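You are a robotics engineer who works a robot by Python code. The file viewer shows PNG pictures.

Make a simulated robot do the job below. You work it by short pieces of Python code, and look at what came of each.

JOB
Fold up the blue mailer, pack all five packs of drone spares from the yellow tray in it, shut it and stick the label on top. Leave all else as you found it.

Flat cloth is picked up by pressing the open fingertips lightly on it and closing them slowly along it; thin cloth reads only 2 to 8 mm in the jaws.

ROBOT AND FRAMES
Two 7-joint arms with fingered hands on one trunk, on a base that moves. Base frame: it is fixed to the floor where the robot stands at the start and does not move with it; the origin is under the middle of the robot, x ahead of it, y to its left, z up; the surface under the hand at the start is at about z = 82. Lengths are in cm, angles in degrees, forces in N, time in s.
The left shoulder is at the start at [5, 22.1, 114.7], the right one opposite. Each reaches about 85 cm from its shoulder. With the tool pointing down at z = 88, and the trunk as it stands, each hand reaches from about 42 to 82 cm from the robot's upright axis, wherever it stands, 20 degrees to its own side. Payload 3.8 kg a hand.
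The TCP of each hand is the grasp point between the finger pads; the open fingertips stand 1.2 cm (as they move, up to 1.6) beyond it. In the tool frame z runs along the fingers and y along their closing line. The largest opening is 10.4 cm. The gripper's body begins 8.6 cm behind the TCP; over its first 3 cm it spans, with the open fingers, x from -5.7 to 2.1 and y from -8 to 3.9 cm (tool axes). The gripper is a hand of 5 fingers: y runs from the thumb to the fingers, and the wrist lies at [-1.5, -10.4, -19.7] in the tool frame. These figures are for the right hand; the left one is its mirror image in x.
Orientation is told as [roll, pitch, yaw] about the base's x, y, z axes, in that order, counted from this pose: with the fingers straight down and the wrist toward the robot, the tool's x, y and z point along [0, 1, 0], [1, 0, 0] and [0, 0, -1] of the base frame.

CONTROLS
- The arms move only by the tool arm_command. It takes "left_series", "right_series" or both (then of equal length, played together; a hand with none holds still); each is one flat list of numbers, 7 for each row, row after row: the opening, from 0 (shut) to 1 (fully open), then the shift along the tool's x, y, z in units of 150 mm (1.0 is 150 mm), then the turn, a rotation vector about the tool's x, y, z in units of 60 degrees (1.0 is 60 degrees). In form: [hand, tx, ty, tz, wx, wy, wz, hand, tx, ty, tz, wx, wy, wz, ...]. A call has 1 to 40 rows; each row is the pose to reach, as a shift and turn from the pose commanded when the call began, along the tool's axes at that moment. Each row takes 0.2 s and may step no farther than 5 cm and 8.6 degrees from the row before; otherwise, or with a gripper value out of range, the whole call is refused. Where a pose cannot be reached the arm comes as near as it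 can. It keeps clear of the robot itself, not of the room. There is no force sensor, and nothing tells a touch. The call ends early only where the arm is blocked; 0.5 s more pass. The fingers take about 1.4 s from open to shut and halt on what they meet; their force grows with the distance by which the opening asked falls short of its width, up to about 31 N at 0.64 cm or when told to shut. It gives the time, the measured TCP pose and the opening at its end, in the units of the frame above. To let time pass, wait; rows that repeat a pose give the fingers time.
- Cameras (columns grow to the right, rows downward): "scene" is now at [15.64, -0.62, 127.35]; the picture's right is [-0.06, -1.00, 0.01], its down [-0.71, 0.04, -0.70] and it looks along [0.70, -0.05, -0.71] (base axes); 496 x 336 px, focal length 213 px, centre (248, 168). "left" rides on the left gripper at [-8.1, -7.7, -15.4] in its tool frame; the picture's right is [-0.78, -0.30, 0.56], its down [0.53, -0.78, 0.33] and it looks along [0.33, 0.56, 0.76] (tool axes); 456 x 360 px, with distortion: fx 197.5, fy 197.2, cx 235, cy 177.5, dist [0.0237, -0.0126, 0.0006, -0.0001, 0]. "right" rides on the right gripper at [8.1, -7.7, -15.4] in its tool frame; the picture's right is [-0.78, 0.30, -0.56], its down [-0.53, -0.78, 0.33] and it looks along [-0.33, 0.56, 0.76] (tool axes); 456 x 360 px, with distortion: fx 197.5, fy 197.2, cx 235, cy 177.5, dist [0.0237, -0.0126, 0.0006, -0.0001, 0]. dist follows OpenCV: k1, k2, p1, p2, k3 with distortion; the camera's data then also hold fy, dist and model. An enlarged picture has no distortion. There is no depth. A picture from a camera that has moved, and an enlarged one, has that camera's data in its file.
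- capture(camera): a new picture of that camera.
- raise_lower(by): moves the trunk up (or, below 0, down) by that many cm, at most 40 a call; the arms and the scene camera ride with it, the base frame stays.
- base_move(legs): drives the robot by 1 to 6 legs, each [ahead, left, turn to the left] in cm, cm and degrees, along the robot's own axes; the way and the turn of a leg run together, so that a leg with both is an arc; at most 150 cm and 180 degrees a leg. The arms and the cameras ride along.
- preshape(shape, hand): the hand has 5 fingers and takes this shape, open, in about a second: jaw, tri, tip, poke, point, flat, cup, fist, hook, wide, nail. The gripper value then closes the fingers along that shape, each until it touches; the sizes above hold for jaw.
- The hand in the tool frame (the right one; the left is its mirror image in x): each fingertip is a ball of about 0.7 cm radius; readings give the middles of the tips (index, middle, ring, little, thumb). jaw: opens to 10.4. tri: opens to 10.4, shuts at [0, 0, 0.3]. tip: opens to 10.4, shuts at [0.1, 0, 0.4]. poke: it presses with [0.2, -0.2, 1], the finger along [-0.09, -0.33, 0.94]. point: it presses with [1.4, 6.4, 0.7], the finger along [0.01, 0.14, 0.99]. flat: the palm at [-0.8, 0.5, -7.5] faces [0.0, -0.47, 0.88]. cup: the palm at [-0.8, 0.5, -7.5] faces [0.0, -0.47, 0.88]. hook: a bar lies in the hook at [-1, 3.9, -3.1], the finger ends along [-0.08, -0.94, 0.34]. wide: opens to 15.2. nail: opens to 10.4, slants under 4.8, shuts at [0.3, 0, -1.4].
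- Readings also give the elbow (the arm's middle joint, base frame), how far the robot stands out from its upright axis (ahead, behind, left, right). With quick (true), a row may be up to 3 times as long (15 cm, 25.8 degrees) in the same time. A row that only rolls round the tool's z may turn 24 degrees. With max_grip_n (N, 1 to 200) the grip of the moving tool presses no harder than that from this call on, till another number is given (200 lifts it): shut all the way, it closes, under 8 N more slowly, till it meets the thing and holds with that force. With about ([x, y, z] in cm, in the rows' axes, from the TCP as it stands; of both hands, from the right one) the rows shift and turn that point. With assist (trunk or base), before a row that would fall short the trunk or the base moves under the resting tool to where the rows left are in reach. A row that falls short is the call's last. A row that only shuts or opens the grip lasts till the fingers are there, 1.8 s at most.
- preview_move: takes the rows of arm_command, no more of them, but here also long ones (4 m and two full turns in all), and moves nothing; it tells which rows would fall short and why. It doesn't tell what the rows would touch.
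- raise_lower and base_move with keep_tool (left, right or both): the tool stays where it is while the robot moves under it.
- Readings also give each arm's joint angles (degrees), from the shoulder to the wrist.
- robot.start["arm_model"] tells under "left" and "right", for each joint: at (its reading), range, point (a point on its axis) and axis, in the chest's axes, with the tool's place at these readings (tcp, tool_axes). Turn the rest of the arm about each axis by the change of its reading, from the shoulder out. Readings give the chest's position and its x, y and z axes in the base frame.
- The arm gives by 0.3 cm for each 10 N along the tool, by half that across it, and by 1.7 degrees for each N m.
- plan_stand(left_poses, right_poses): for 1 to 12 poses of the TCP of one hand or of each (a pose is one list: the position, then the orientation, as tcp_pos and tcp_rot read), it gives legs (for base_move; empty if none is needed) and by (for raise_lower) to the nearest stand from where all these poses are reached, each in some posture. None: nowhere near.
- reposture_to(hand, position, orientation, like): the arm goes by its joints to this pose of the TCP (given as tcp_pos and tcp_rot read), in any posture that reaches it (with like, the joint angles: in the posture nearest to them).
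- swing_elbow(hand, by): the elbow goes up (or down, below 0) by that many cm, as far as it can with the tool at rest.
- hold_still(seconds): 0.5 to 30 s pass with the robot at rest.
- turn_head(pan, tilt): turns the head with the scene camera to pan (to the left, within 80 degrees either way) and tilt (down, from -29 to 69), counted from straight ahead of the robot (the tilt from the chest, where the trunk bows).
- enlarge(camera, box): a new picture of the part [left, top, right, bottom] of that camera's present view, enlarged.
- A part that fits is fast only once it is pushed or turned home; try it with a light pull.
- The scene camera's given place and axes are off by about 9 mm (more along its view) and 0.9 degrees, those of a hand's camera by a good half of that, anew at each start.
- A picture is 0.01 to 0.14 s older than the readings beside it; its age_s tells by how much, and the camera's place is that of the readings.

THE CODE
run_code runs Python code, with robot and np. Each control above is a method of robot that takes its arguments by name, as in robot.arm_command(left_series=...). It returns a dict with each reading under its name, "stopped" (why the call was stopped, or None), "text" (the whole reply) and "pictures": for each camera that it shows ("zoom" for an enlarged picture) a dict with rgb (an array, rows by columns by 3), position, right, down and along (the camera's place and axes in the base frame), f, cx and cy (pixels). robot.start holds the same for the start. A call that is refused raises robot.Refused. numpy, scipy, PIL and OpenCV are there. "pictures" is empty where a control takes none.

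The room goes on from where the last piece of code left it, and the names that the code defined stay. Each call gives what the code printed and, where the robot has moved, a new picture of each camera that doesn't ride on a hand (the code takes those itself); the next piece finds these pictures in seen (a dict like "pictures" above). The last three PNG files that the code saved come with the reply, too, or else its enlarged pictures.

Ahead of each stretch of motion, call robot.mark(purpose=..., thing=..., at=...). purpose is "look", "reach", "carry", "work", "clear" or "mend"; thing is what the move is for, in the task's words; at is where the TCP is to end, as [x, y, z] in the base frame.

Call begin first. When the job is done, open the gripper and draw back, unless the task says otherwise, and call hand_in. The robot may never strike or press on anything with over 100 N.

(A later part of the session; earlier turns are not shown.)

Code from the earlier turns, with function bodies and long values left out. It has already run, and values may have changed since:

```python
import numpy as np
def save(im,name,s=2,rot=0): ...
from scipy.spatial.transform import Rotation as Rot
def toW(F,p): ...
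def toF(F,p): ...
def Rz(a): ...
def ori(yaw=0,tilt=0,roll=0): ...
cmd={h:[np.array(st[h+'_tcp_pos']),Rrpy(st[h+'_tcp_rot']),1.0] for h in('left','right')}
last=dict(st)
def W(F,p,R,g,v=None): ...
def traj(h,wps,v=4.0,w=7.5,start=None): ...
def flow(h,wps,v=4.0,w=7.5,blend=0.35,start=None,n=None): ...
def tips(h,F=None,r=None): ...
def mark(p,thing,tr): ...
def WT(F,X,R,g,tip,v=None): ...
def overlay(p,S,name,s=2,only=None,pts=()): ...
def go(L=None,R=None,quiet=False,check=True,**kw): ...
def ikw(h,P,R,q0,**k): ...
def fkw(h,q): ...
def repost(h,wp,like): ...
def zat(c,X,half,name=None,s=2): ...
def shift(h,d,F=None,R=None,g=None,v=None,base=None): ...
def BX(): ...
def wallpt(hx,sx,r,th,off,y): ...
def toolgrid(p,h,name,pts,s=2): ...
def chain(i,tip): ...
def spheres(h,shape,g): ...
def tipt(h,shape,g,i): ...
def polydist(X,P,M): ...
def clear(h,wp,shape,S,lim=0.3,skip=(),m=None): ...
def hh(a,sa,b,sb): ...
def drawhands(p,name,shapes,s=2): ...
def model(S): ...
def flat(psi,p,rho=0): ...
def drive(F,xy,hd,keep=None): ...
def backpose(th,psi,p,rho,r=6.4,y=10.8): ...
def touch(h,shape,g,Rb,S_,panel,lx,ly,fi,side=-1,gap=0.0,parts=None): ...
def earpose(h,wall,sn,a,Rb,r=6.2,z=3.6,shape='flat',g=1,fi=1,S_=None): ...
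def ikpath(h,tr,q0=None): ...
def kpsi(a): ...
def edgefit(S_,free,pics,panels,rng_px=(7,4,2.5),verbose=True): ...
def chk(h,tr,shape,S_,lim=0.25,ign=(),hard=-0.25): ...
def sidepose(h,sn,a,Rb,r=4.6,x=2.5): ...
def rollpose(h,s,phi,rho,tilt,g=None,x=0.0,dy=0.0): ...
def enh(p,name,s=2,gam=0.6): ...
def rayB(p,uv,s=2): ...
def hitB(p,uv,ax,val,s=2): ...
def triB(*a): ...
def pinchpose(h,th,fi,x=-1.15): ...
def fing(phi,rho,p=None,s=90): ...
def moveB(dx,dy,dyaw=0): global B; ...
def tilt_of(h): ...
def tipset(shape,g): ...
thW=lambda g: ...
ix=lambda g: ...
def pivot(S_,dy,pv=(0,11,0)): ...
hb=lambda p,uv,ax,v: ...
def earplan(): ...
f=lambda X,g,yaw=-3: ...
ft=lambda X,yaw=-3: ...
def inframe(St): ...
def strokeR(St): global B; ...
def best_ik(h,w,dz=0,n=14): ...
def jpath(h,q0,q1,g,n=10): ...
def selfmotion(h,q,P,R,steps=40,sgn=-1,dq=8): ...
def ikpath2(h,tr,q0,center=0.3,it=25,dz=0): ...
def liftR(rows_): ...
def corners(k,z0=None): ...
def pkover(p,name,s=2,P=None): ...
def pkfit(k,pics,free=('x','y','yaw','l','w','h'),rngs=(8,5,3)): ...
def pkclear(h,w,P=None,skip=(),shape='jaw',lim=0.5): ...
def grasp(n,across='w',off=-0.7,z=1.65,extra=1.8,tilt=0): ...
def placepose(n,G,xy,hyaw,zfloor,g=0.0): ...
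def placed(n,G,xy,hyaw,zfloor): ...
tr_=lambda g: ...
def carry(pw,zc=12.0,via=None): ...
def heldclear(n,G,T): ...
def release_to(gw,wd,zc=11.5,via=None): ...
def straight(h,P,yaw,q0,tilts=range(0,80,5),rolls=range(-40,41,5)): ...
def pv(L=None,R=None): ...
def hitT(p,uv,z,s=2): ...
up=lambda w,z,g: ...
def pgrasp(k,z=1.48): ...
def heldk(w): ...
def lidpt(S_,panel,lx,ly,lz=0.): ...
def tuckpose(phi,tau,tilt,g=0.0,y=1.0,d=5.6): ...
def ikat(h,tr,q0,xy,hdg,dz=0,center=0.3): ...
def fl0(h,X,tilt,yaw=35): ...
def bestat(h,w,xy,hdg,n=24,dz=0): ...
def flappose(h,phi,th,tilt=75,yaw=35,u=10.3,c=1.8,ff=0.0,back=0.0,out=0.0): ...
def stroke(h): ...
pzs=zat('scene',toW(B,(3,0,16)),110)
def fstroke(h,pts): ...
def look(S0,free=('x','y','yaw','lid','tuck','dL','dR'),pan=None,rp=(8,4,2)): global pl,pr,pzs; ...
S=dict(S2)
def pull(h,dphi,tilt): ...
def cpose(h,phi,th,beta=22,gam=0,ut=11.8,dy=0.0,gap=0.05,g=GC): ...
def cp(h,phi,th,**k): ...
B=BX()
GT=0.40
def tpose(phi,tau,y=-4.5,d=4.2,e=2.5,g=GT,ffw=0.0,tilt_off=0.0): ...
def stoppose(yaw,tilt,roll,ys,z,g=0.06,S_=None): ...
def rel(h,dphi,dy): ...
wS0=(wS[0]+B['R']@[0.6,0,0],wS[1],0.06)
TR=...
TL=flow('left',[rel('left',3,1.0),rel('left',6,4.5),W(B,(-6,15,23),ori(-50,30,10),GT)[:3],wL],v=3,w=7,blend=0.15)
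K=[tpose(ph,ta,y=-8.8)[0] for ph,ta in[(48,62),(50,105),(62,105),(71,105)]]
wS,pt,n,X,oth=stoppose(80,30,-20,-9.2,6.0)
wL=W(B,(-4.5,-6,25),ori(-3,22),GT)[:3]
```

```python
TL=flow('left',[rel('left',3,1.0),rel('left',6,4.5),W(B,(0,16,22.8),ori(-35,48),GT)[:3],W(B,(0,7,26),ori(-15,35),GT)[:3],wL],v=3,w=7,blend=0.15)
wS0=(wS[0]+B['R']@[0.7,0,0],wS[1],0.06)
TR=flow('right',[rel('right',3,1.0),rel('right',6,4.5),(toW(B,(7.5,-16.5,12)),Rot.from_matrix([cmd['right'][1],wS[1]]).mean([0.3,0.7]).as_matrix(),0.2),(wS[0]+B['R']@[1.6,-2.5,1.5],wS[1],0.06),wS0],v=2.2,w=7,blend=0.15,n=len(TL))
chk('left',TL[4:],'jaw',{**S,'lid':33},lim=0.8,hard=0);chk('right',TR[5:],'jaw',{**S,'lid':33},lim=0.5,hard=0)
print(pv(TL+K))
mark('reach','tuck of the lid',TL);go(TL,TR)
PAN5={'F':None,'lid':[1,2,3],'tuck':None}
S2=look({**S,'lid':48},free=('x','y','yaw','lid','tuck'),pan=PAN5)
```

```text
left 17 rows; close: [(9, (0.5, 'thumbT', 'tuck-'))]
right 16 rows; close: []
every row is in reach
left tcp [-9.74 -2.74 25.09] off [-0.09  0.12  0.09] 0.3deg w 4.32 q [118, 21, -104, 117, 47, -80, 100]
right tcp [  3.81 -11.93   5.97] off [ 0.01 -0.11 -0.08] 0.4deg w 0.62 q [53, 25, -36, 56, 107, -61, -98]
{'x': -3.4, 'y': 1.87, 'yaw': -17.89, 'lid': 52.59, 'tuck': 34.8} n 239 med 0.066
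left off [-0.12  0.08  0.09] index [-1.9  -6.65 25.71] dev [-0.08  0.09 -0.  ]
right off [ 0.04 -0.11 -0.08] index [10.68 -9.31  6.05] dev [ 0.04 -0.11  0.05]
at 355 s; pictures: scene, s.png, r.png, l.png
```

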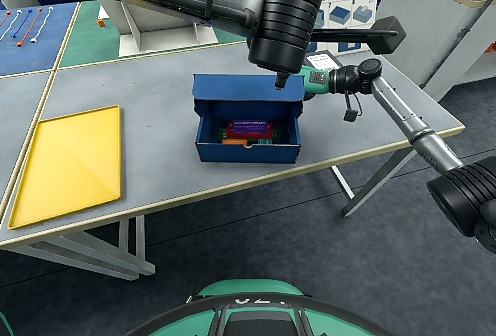

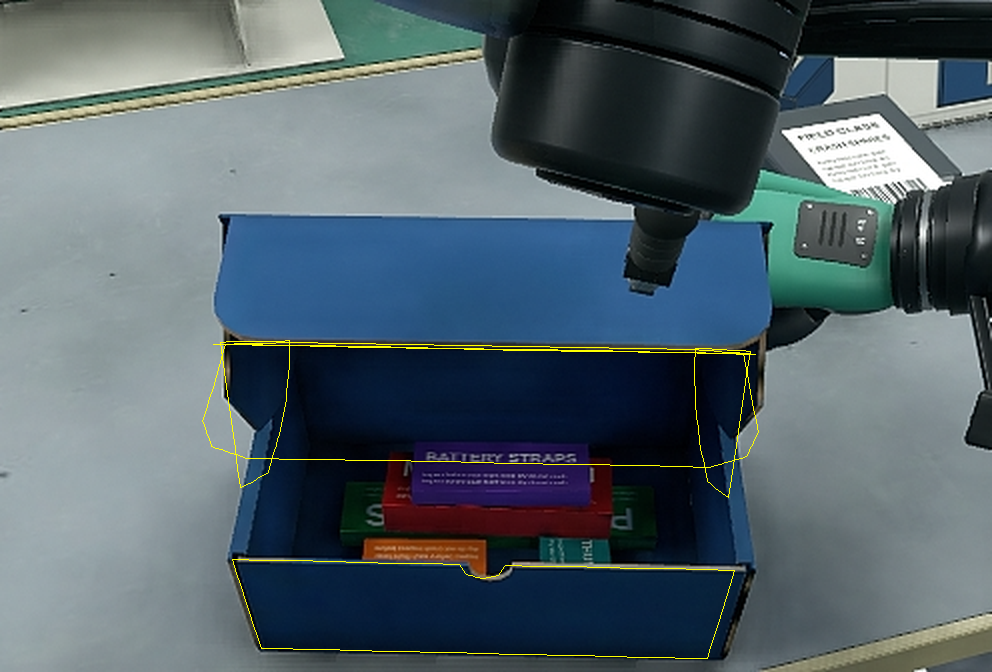

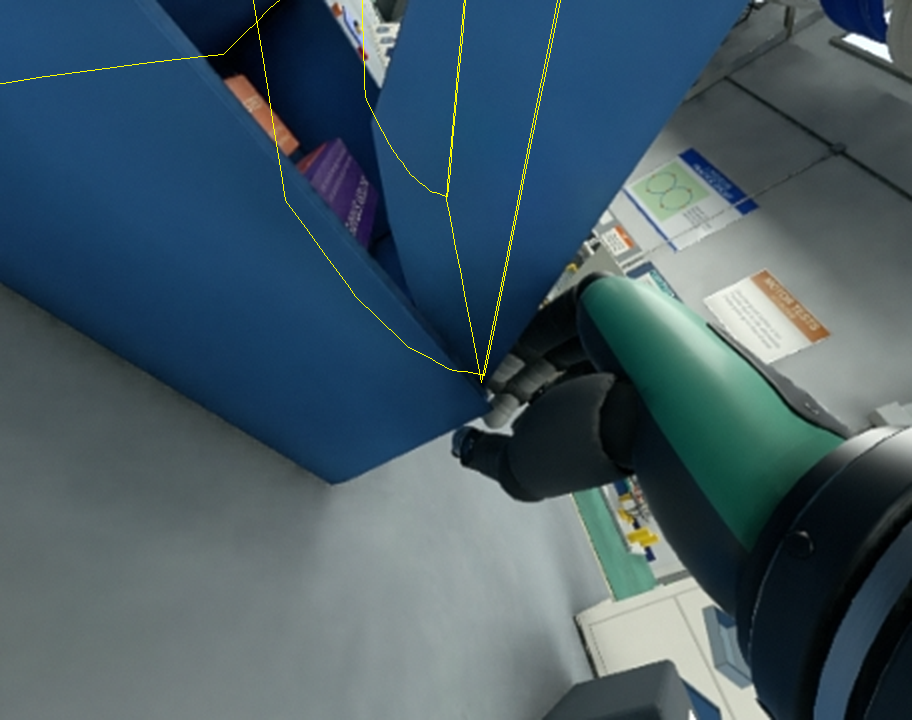

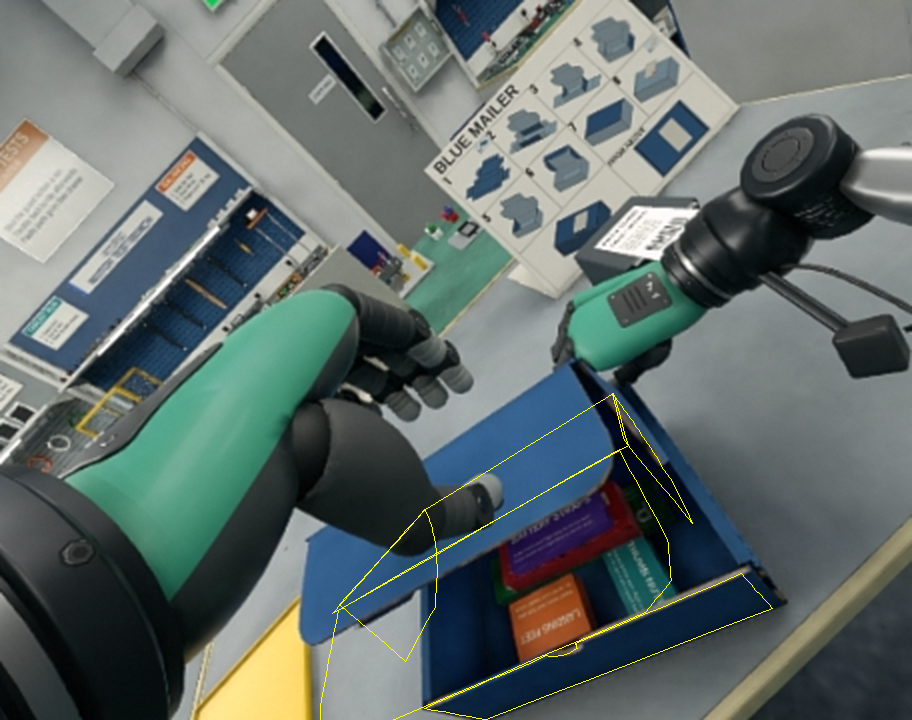

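```python
S2=look({**S,'lid':33,'tuck':66,'dL':86,'dR':86},rp=(6,3,2))
c=zat('scene',toW(B,(3,11.8,9)),22);d=zat('scene',toW(B,(3,-11.8,9)),22)
save((255*(np.concatenate([c['rgb'],d['rgb']],1)/255.)**0.55).astype(np.uint8),'c.png',s=1.5)
a=zat('right',toW(B,(3,-12,8.5)),80);enh(a,'a.png',gam=0.6)
overlay(pzs,S2,'s.png',only=('F','lid','dL','dR','tuck','pL','pR'))
```

```text
{'x': -3.55, 'y': 1.46, 'yaw': -17.9, 'lid': 33.57, 'tuck': 63.95, 'dL': 83.96, 'dR': 85.58} n 347 med 0.06
left off [-0.12  0.08  0.09] index [-1.9  -6.65 25.71] dev [-0.08  0.09 -0.  ]
right off [ 0.04 -0.11 -0.08] index [10.68 -9.31  6.05] dev [ 0.04 -0.11  0.05]
at 355 s; pictures: c.png, a.png, s.png
```

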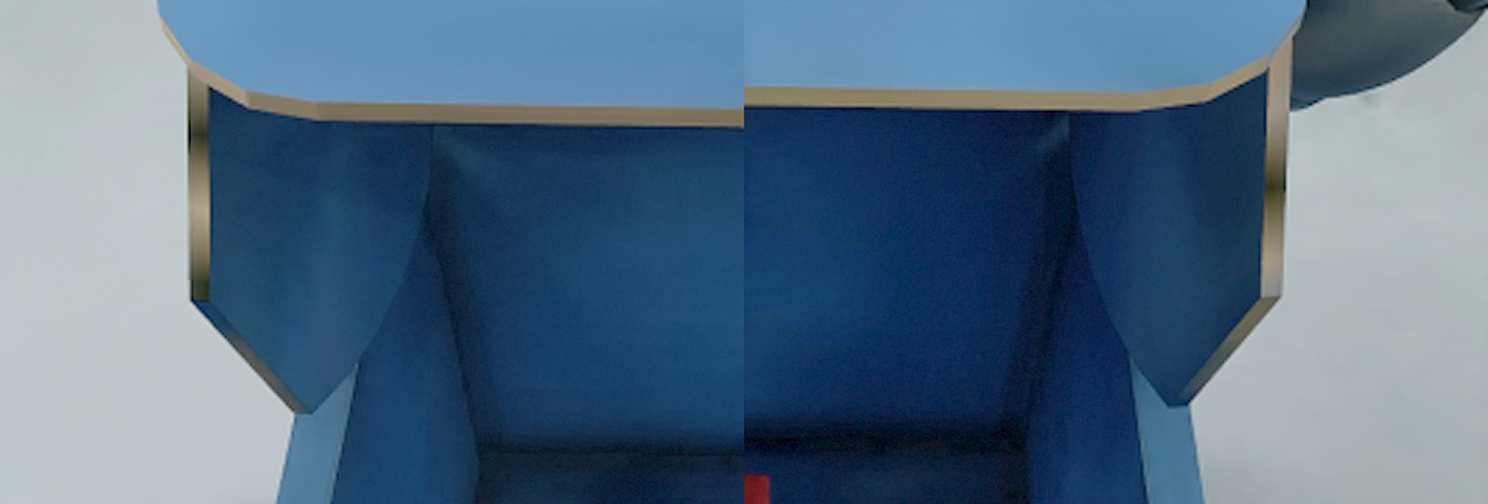

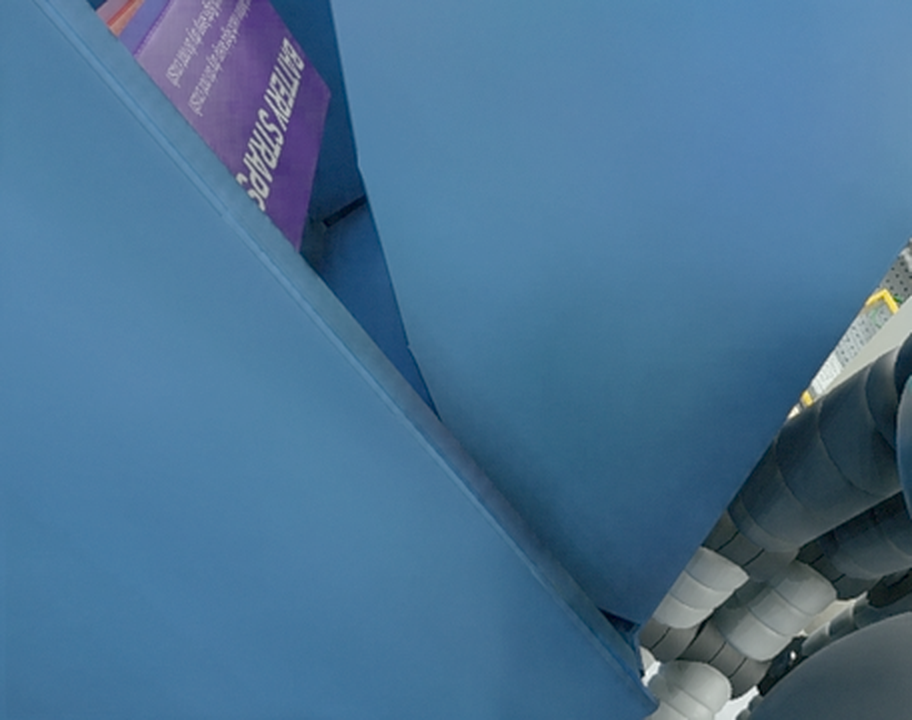

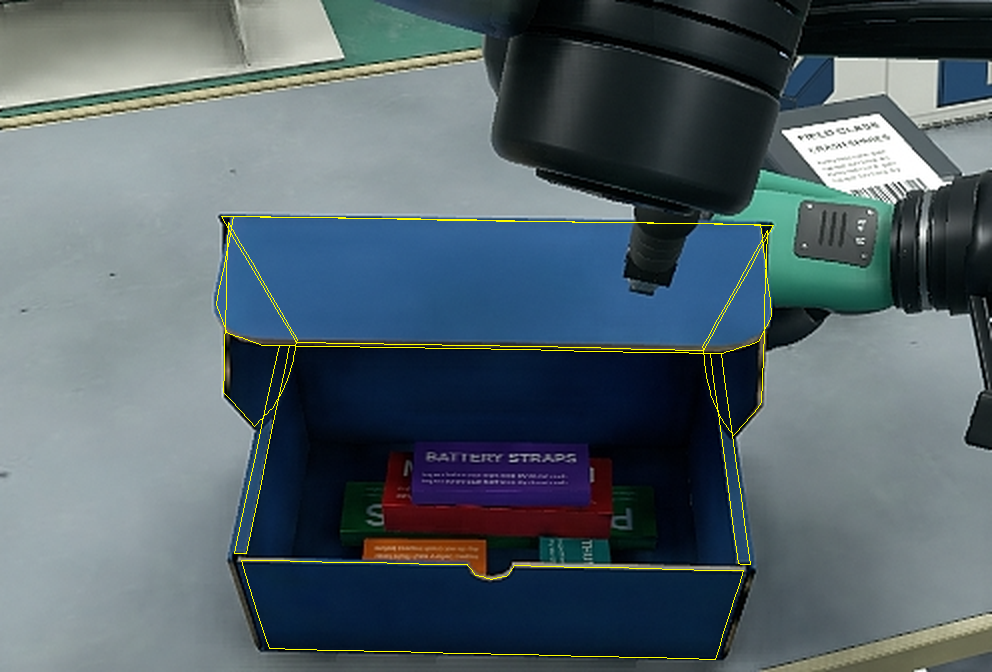

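```python
S.update(S2);B=BX()
YT=-8.6
pts=[(33.6,64,-1.2,9),(35,64,0,6),(43,70,0.05,3),(49,78,0.1,1),(52,90,0.2,0),(53,104,0.3,0)]
wps=[tpose(ph,ta,y=YT,ffw=f,tilt_off=to)[0] for ph,ta,f,to in pts]
for (ph,ta,f,to),w in zip(pts,wps):print(toF(B,w[0]).round(1),clear('left',w,'jaw',{**S,'lid':ph,'tuck':ta},lim=1.2)[:4])
TL=flow('left',wps,v=0.9,w=4,blend=0.06)
wS,pt,n,X,oth=stoppose(80,30,-20,-9.2,6.0)
TR=traj('right',[(wS[0]+B['R']@[0.0,0,0],wS[1],0.06)],v=0.3)
print(len(TL),len(TR))
mark('work','tuck of the lid',TL);go(TL,TR)
S2=look({**S,'lid':53,'tuck':103},free=('x','y','yaw','lid','tuck'),pan=PAN5,rp=(6,3,2))
print(tips('left',B).round(2),toF(B,cmd['left'][0]+cmd['left'][1]@tipt('left','jaw',GT,4)).round(2))
```

```text
[-2.1 -8.6 24. ] [(1.2, 'thumbT', 'tuck-')]
[-2.3 -8.6 22.4] [(-0.0, 'thumbT', 'tuck-'), (0.9, 'thumb2', 'tuck-')]
[-4.  -8.6 20.1] [(-0.0, 'thumbT', 'tuck-'), (0.7, 'middleT', 'lid-'), (0.7, 'middleT', 'tuck-'), (0.8, 'indexT', 'lid-')]
[-5.  -8.6 18.1] [(-0.1, 'thumbT', 'tuck-'), (0.4, 'indexT', 'lid-'), (0.4, 'middleT', 'lid-'), (0.6, 'indexT', 'tuck+')]
[-4.9 -8.6 16.5] [(-0.2, 'thumbT', 'tuck-'), (0.1, 'indexT', 'lid-'), (0.1, 'middleT', 'lid-'), (0.3, 'ringT', 'lid-')]
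[-4.1 -8.6 15.6] [(-0.3, 'thumbT', 'tuck-'), (0.1, 'indexT', 'lid-'), (0.1, 'middleT', 'lid-'), (0.3, 'ringT', 'lid-')]
16 3
left tcp [-10.46  -5.27  15.68] off [-0.35  0.19  0.07] 0.2deg w 4.33 q [110, 9, -114, 112, 32, -85, 116]
right tcp [  3.15 -11.7    6.09] off [ 0.02 -0.11  0.04] 0.4deg w 0.63 q [51, 26, -36, 58, 107, -60, -98]
{'x': -3.4, 'y': 1.5, 'yaw': -17.45, 'lid': 54.59, 'tuck': 97.0} n 277 med 0.059
left off [-0.39  0.07  0.07] index [-1.82 -9.11 16.54] dev [-0.34  0.09 -0.02]
right off [ 0.05 -0.1   0.04] index [ 9.96 -9.25  6.01] dev [ 0.01 -0.05  0.01]
[[-1.82 -9.11 16.54]
 [-1.79 -7.5  16.55]
 [-2.05 -5.78 17.02]
 [-2.34 -4.29 18.08]
 [-7.   -8.56 14.06]] [-6.57 -8.6  14.08]
at 358 s; pictures: scene, s.png, r.png, l.png
```

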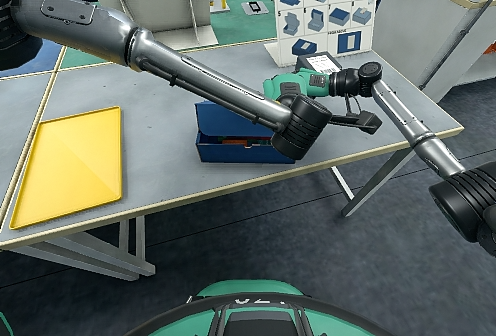

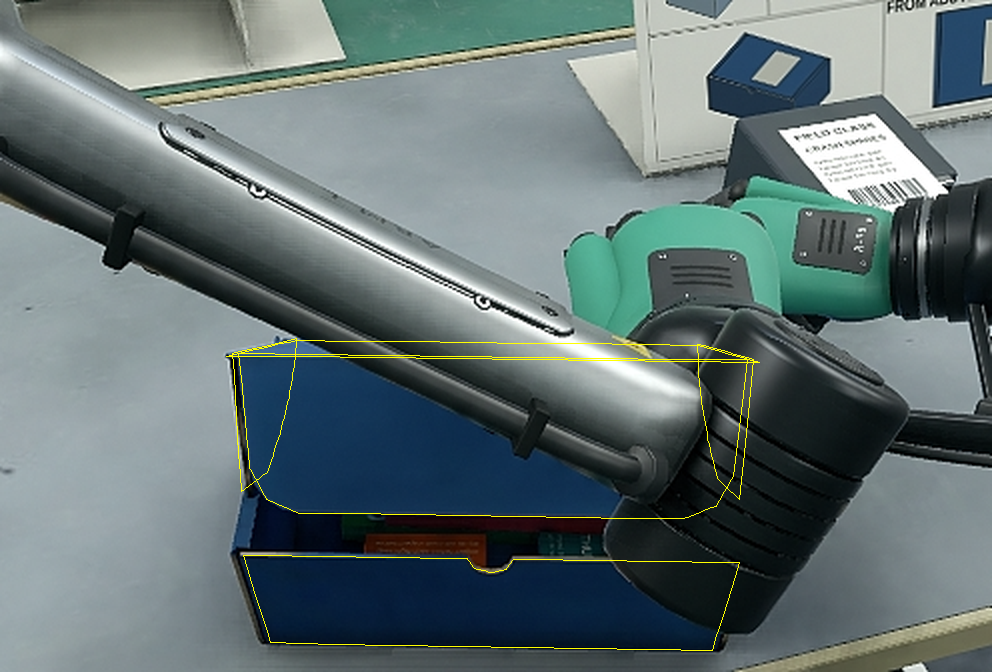

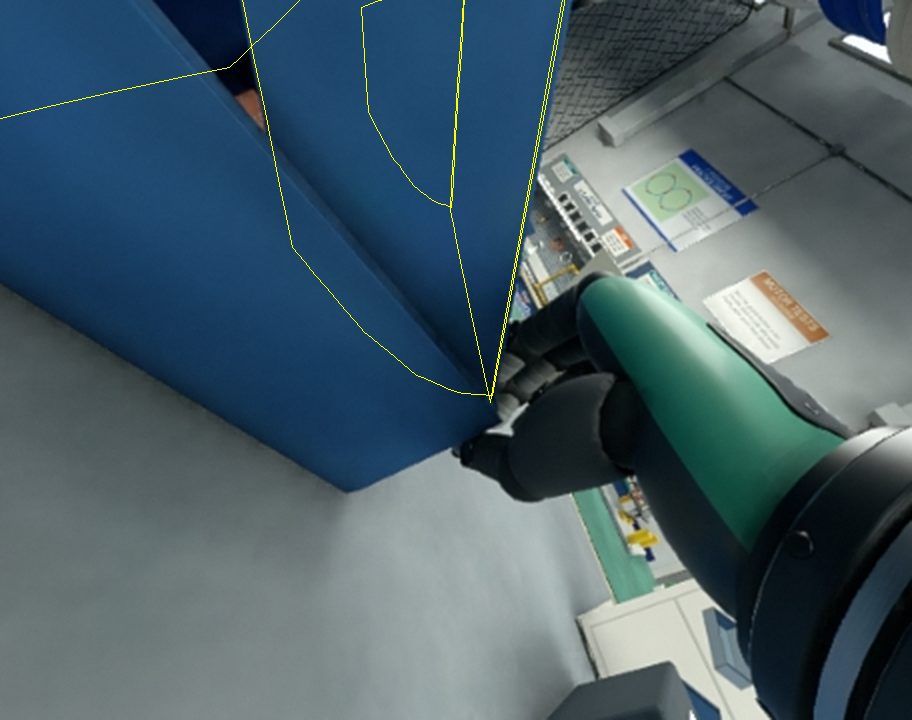

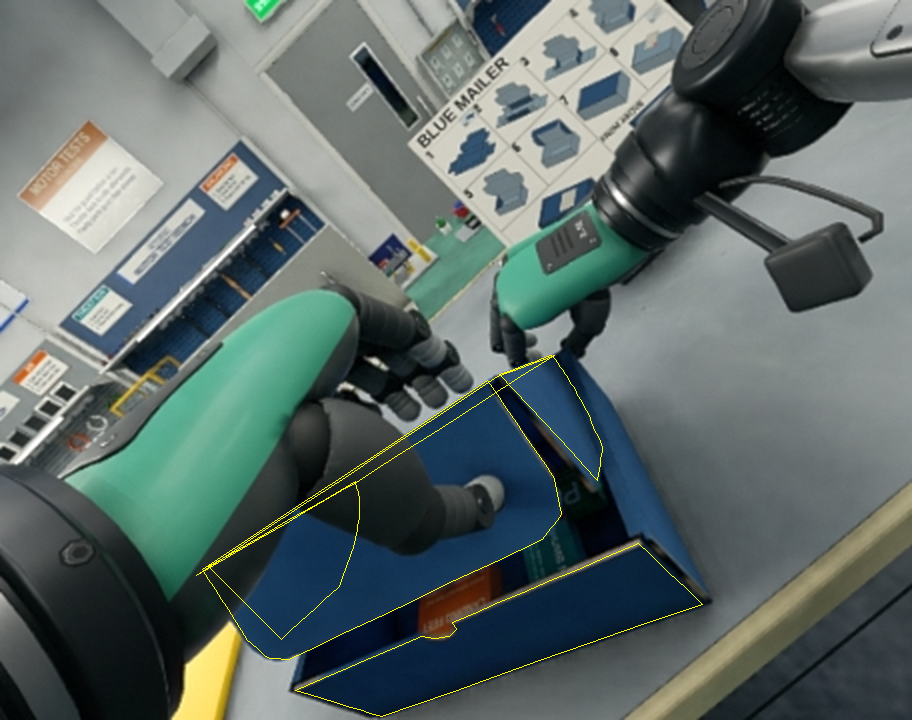

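```python
wps=[tpose(55,104,y=YT,ffw=0.75)[0],tpose(60,104,y=YT,ffw=0.85)[0]]
TL=flow('left',wps,v=0.6,w=3,blend=0.05);print(len(TL))
go(TL)
S2=look({**S2,'lid':61,'tuck':104},free=('x','y','yaw','lid','tuck','F'),pan=PAN5,rp=(5,3,2))
def gapinfo(S_):
    t=lidpt(S_,'tuck',7.35,0,-0.1);f=lidpt(S_,'F',7.75,0,0.1);hg_=lidpt(S_,'lid',0,0)
    print('tip',t.round(2),'wall top inner',f.round(2),'radii',np.linalg.norm((t-hg_)[[0,2]]).round(2),np.linalg.norm((f-hg_)[[0,2]]).round(2))
gapinfo(S2)
zl=zat('left',toW(B,(-8,-6,8.5)),75);enh(zl,'l.png',gam=0.6)
```

```text
5
left tcp [-10.75  -5.25  14.05] off [-0.32  0.1   0.17] 0.4deg w 4.16 q [104, 7, -117, 112, 21, -91, 119]
right tcp [  3.17 -11.68   6.09] off [ 0.04 -0.09  0.04] 0.6deg w 0.72 q [51, 26, -36, 58, 107, -60, -98]
{'x': -3.5, 'y': 1.54, 'yaw': -17.53, 'lid': 60.56, 'tuck': 107.69, 'F': 91.84} n 256 med 0.066
left off [-0.34 -0.    0.17] index [-2.22 -9.19 15.22] dev [-0.28  0.01  0.09]
right off [ 0.06 -0.08  0.04] index [ 9.99 -9.3   6.  ] dev [ 0.04 -0.1  -0.  ]
tip [-7.22  0.04  8.79] wall top inner [-7.83  0.04  7.84] radii 15.59 16.16
at 360 s; pictures: scene, s.png, r.png, l.png
```

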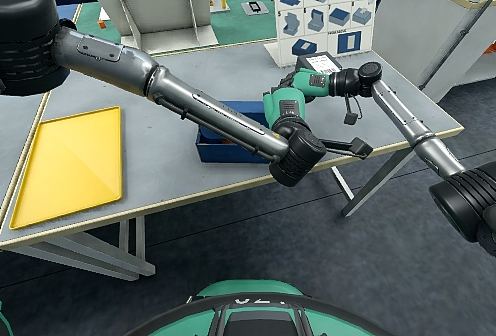

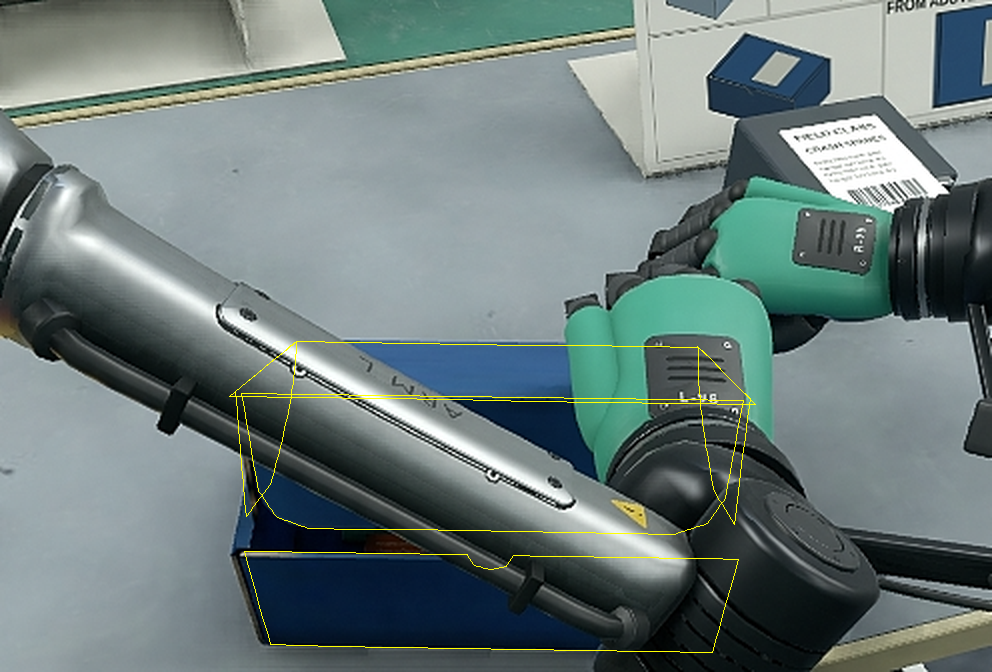

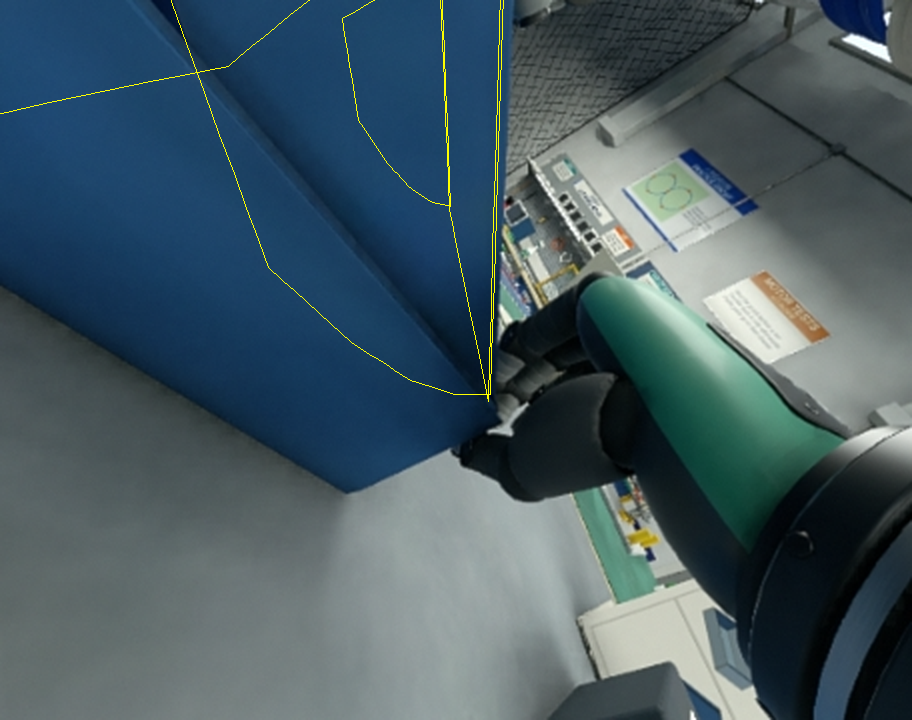

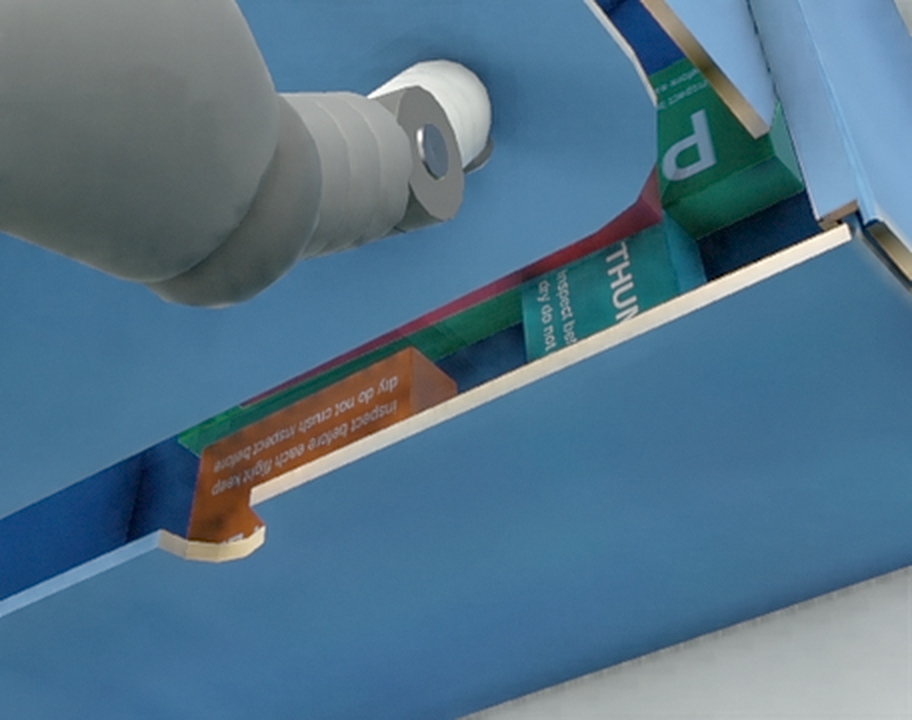

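```python
wps=[tpose(p,104,y=YT,ffw=f)[0] for p,f in((63,0.8),(66,0.75),(69.5,0.7))]
TL=flow('left',wps,v=0.7,w=3,blend=0.05);print(len(TL))
go(TL)
S3=look({**S2,'lid':70,'tuck':106,'F':90},free=('x','y','yaw','lid'),pan={'F':None,'lid':[1,2,3]},rp=(5,3,2))
zl=zat('left',toW(B,(-8,-4,8.5)),120);enh(zl,'l.png',gam=0.6);print(tips('left',B).round(2))
```

```text
5
left tcp [-11.83  -4.88  11.8 ] off [-0.48  0.18  0.09] 0.5deg w 4.15 q [94, 6, -120, 111, 4, -100, 120]
right tcp [  3.17 -11.66   6.09] off [ 0.04 -0.07  0.04] 0.6deg w 0.6 q [51, 26, -36, 58, 107, -60, -97]
{'x': -3.37, 'y': 1.47, 'yaw': -16.11, 'lid': 69.5} n 190 med 0.13
left off [-0.51  0.02  0.09] index [-3.59 -9.17 13.38] dev [-0.44  0.03  0.02]
right off [ 0.06 -0.05  0.04] index [10.01 -9.21  5.97] dev [ 0.06 -0.01 -0.03]
[[-3.59 -9.17 13.38]
 [-3.56 -7.56 13.4 ]
 [-3.93 -5.84 13.78]
 [-4.5  -4.35 14.71]
 [-7.85 -8.58  9.63]]
at 362 s; pictures: scene, s.png, r.png, l.png
```

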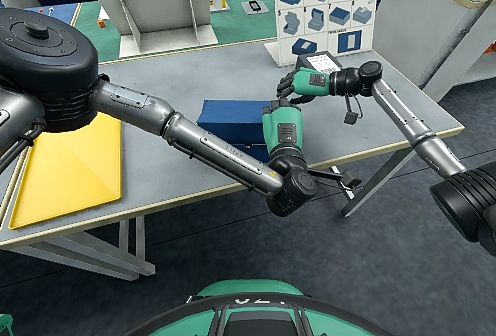

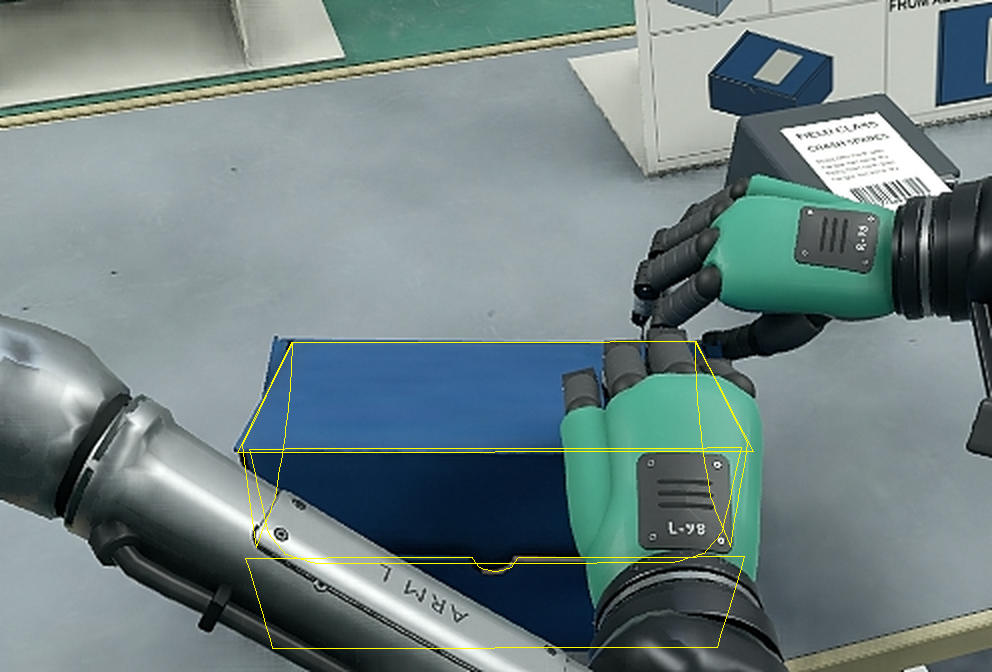

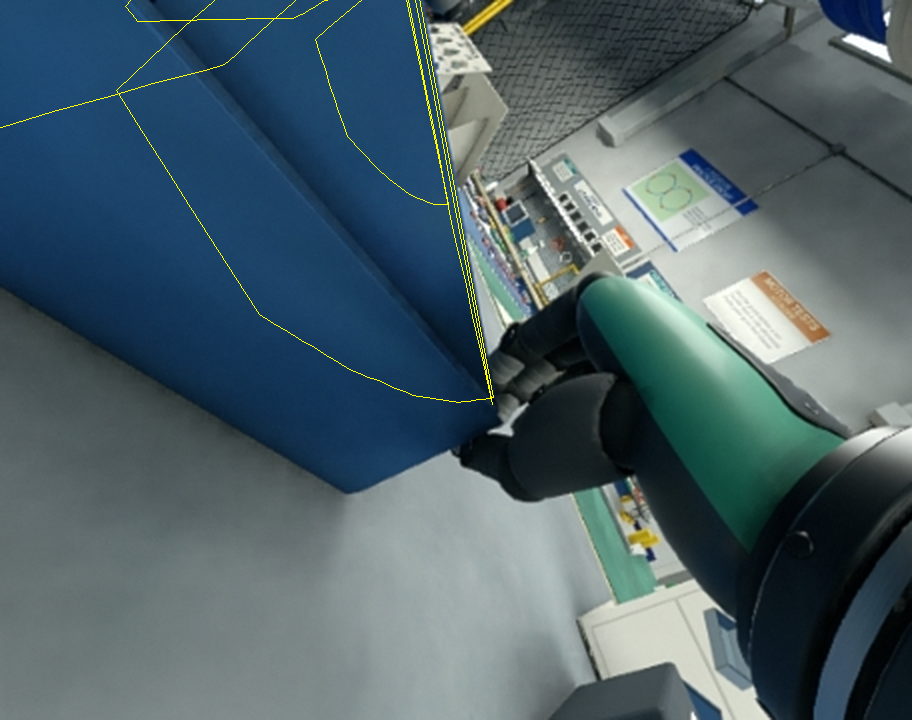

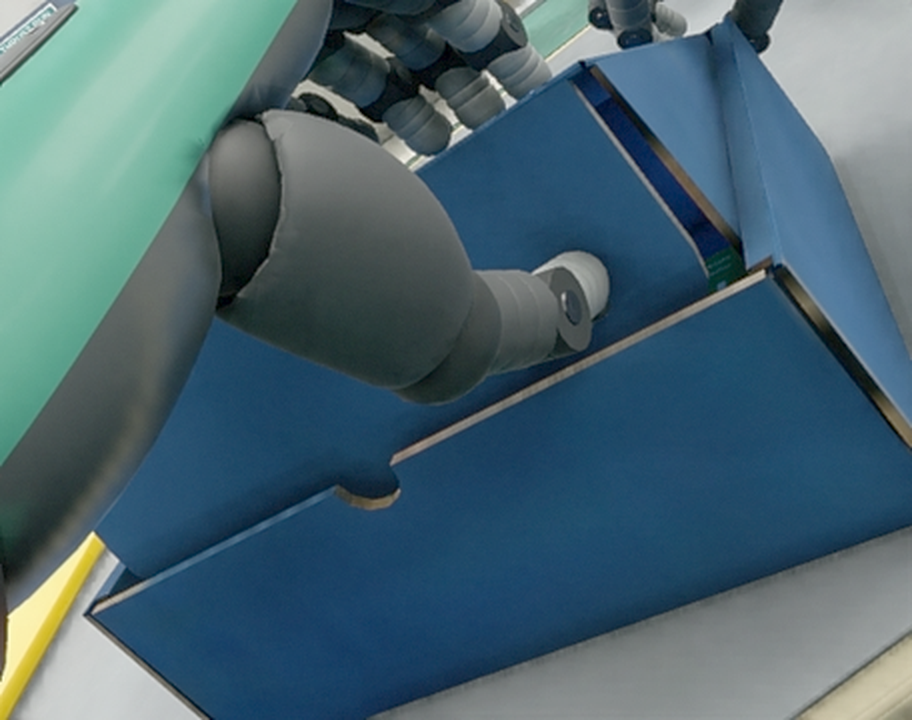

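```python
def fpose(phi,tilt,u=12.8,y=None,dn=0.0):
    t=tipt('left','jaw',GT,1);X=lidpt({**S,'lid':phi},'lid',u,YT+1.1 if y is None else y,-0.78+dn);return WT(B,X,ori(0,tilt),GT,t)[:3]
print(toF(B,cmd['left'][0]+cmd['left'][1]@tipt('left','jaw',GT,1)).round(2),lidpt({**S,'lid':69.5},'lid',12.8,YT+1.1,-0.78).round(2),S['K'])
pp_=[(71.5,35),(75,27),(82,25),(89,25),(91.3,25)]
wps=[fpose(*p) for p in pp_]
TL=flow('left',wps,v=0.8,w=5,blend=0.06)
for (ph,tl),w in zip(pp_,wps):print(toF(B,w[0]).round(1),clear('left',w,'jaw',{**S,'lid':ph,'tuck':100-(ph-70)*0.5},lim=0.9))
print(len(TL),pv(TL))
```

```text
[-3.13 -7.5  13.33] [-3.33 -7.5  13.23] 89.17
[-6.  -8.6 11.6] [(-0.1, 'thumbT', 'tuck-'), (0.0, 'indexT', 'lid-'), (-0.0, 'middleT', 'lid-'), (0.3, 'ringT', 'lid-')]
[-6.4 -8.6 11.2] [(0.0, 'indexT', 'lid-'), (-0.0, 'middleT', 'lid-'), (0.4, 'ringT', 'lid-'), (0.5, 'thumbT', 'tuck-')]
[-6.9 -8.6  9.8] [(0.0, 'indexT', 'lid-'), (-0.0, 'middleT', 'lid-'), (0.3, 'thumbT', 'F-'), (0.4, 'ringT', 'lid-'), (0.8, 'thumbT', 'tuck-')]
[-7.1 -8.6  8.2] [(0.0, 'indexT', 'lid-'), (0.0, 'middleT', 'lid-'), (0.4, 'ringT', 'lid-'), (0.5, 'thumbT', 'F-')]
[-7.2 -8.6  7.7] [(0.0, 'indexT', 'lid-'), (0.0, 'middleT', 'lid-'), (0.4, 'ringT', 'lid-'), (0.5, 'thumbT', 'F-')]
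10 every row is in reach
at 362 s; pictures: scene
```

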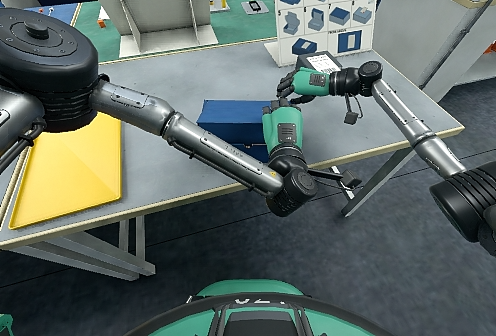

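```python
pp_=[(71.5,35),(75,25),(82,21),(89,21),(91.5,21)]
TL=flow('left',[fpose(*p) for p in pp_],v=0.8,w=5,blend=0.06)
mark('work','lid of the mailer',TL);go(TL)
S3=look({**S2,'lid':90,'tuck':90,'F':90},free=('x','y','yaw','lid'),pan={'F':None,'lid':[1,2,3]},rp=(5,3,2))
zl=zat('left',toW(B,(-8,-4,8.5)),130);enh(zl,'l.png',gam=0.6);print(tips('left',B).round(2))
enh(pzs,'s.png',gam=0.7)
```

```text
left tcp [-13.27  -4.38   7.86] off [-0.2   0.12  0.  ] 0.3deg w 4.05 q [89, 12, -108, 111, 20, -90, 108]
right tcp [  3.19 -11.52   6.08] off [0.06 0.07 0.03] 0.6deg w 0.71 q [52, 26, -36, 59, 107, -60, -97]
{'x': -3.39, 'y': 1.48, 'yaw': -17.13, 'lid': 90.95} n 193 med 0.093
left off [-0.22  0.05  0.  ] index [-4.78 -9.17  8.48] dev [-0.27  0.03 -0.04]
right off [0.04 0.09 0.03] index [ 9.91 -9.16  5.99] dev [-0.03  0.04 -0.01]
[[ -4.78  -9.17   8.48]
 [ -4.81  -7.48   8.37]
 [ -4.86  -5.81   8.94]
 [ -5.05  -4.32  10.03]
 [-10.05  -8.56   6.58]]
at 364 s; pictures: scene, r.png, l.png, s.png
```

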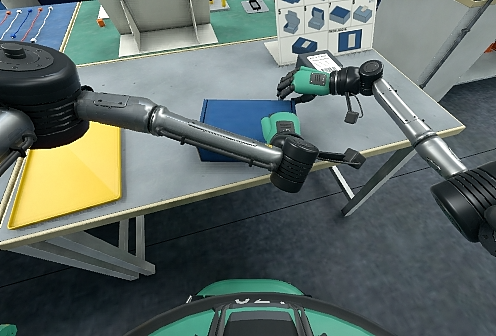

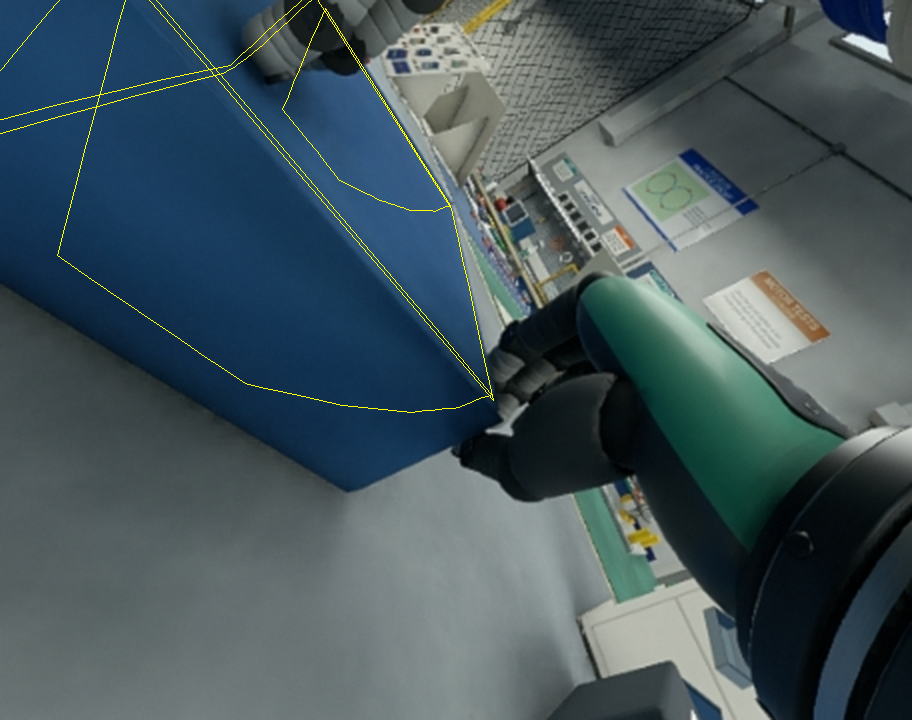

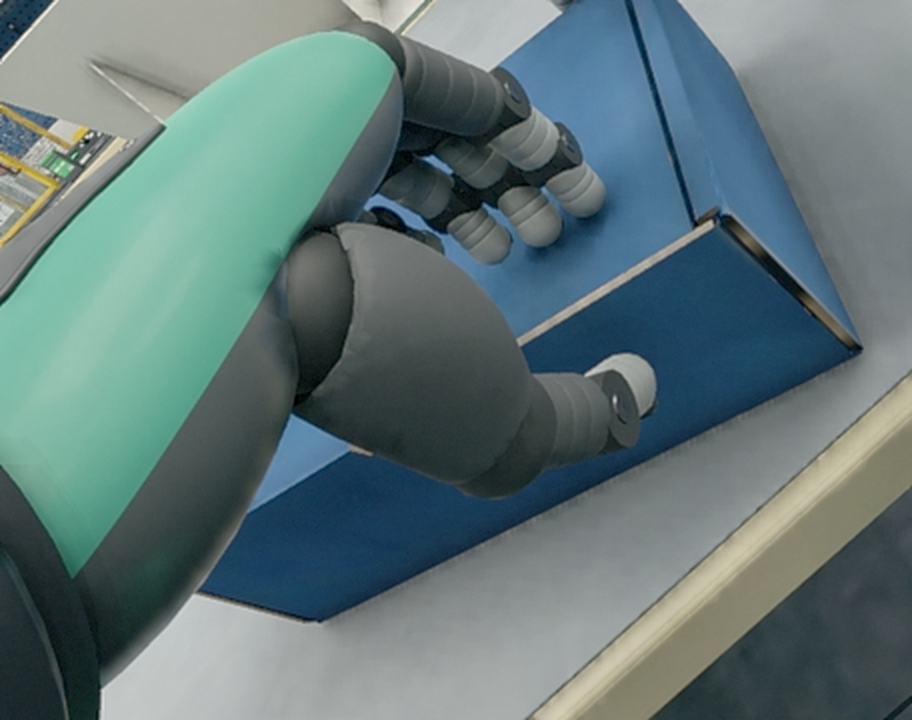

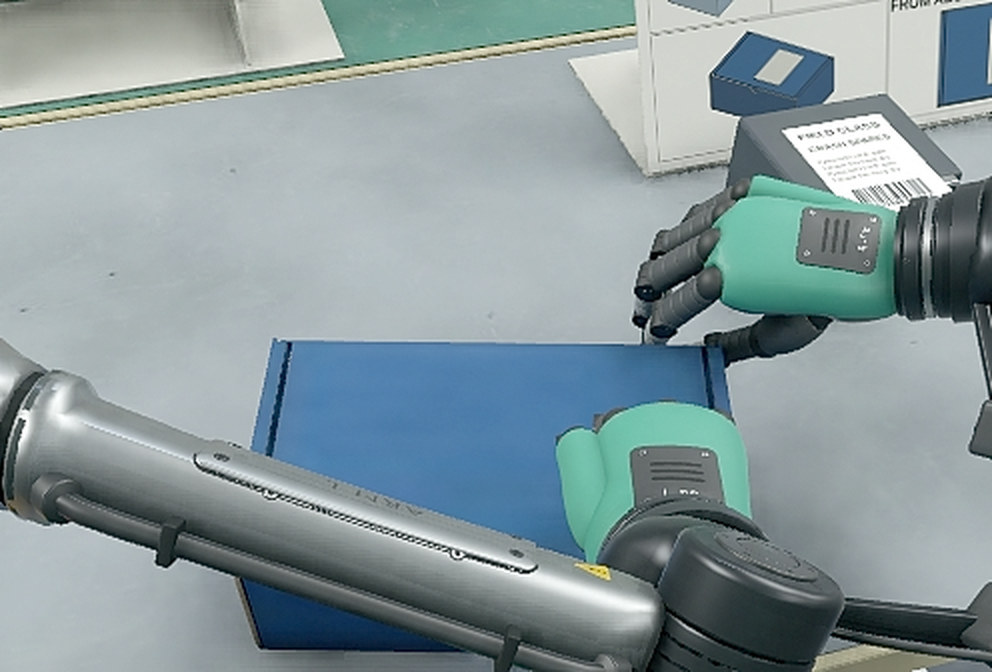

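```python
TL=flow('left',[shift('left',(0,0,1.0),B),shift('left',(-0.5,1.0,4.5),B)],v=1.0,blend=0.1)
TR=flow('right',[shift('right',(1.0,-0.5,1.5),B),shift('right',(0.5,-4,7),B)],v=1.8,blend=0.15,n=len(TL))
chk('right',TR,'jaw',{**S,'lid':90,'tuck':90},lim=0.4,hard=-0.2)
mark('clear','lid of the mailer',TL);go(TL,TR)
S3=look({**S3,'lid':89},free=('x','y','yaw','lid'),pan={'F':None,'lid':[1,2,3]},rp=(5,3,2))
zl=zat('left',toW(B,(-8,-4,8.5)),110);enh(zl,'l.png',gam=0.6)
zr=zat('right',toW(B,(-4,-8,8)),110);enh(zr,'r.png',gam=0.6)
enh(pzs,'s.png',gam=0.7)
```

```text
right 7 rows; close: [(0, (0.4, 'index2', 'K-'))]
left tcp [-13.39  -3.32  12.45] off [-0.14  0.08  0.09] 0.4deg w 4.17 q [92, 16, -103, 116, 24, -92, 105]
right tcp [  2.52 -15.67  13.05] off [ 0.14 -0.12 -0.  ] 0.3deg w 0.71 q [56, 32, -33, 63, 107, -66, -91]
{'x': -3.5, 'y': 1.43, 'yaw': -17.02, 'lid': 89.11} n 233 med 0.128
left off [-0.16  0.03  0.09] index [-5.21 -8.19 13.06] dev [-0.2   0.01  0.05]
right off [ 0.17 -0.07 -0.  ] index [ 10.55 -13.31  12.96] dev [ 0.1  -0.11 -0.04]
at 366 s; pictures: scene, l.png, r.png, s.png
```

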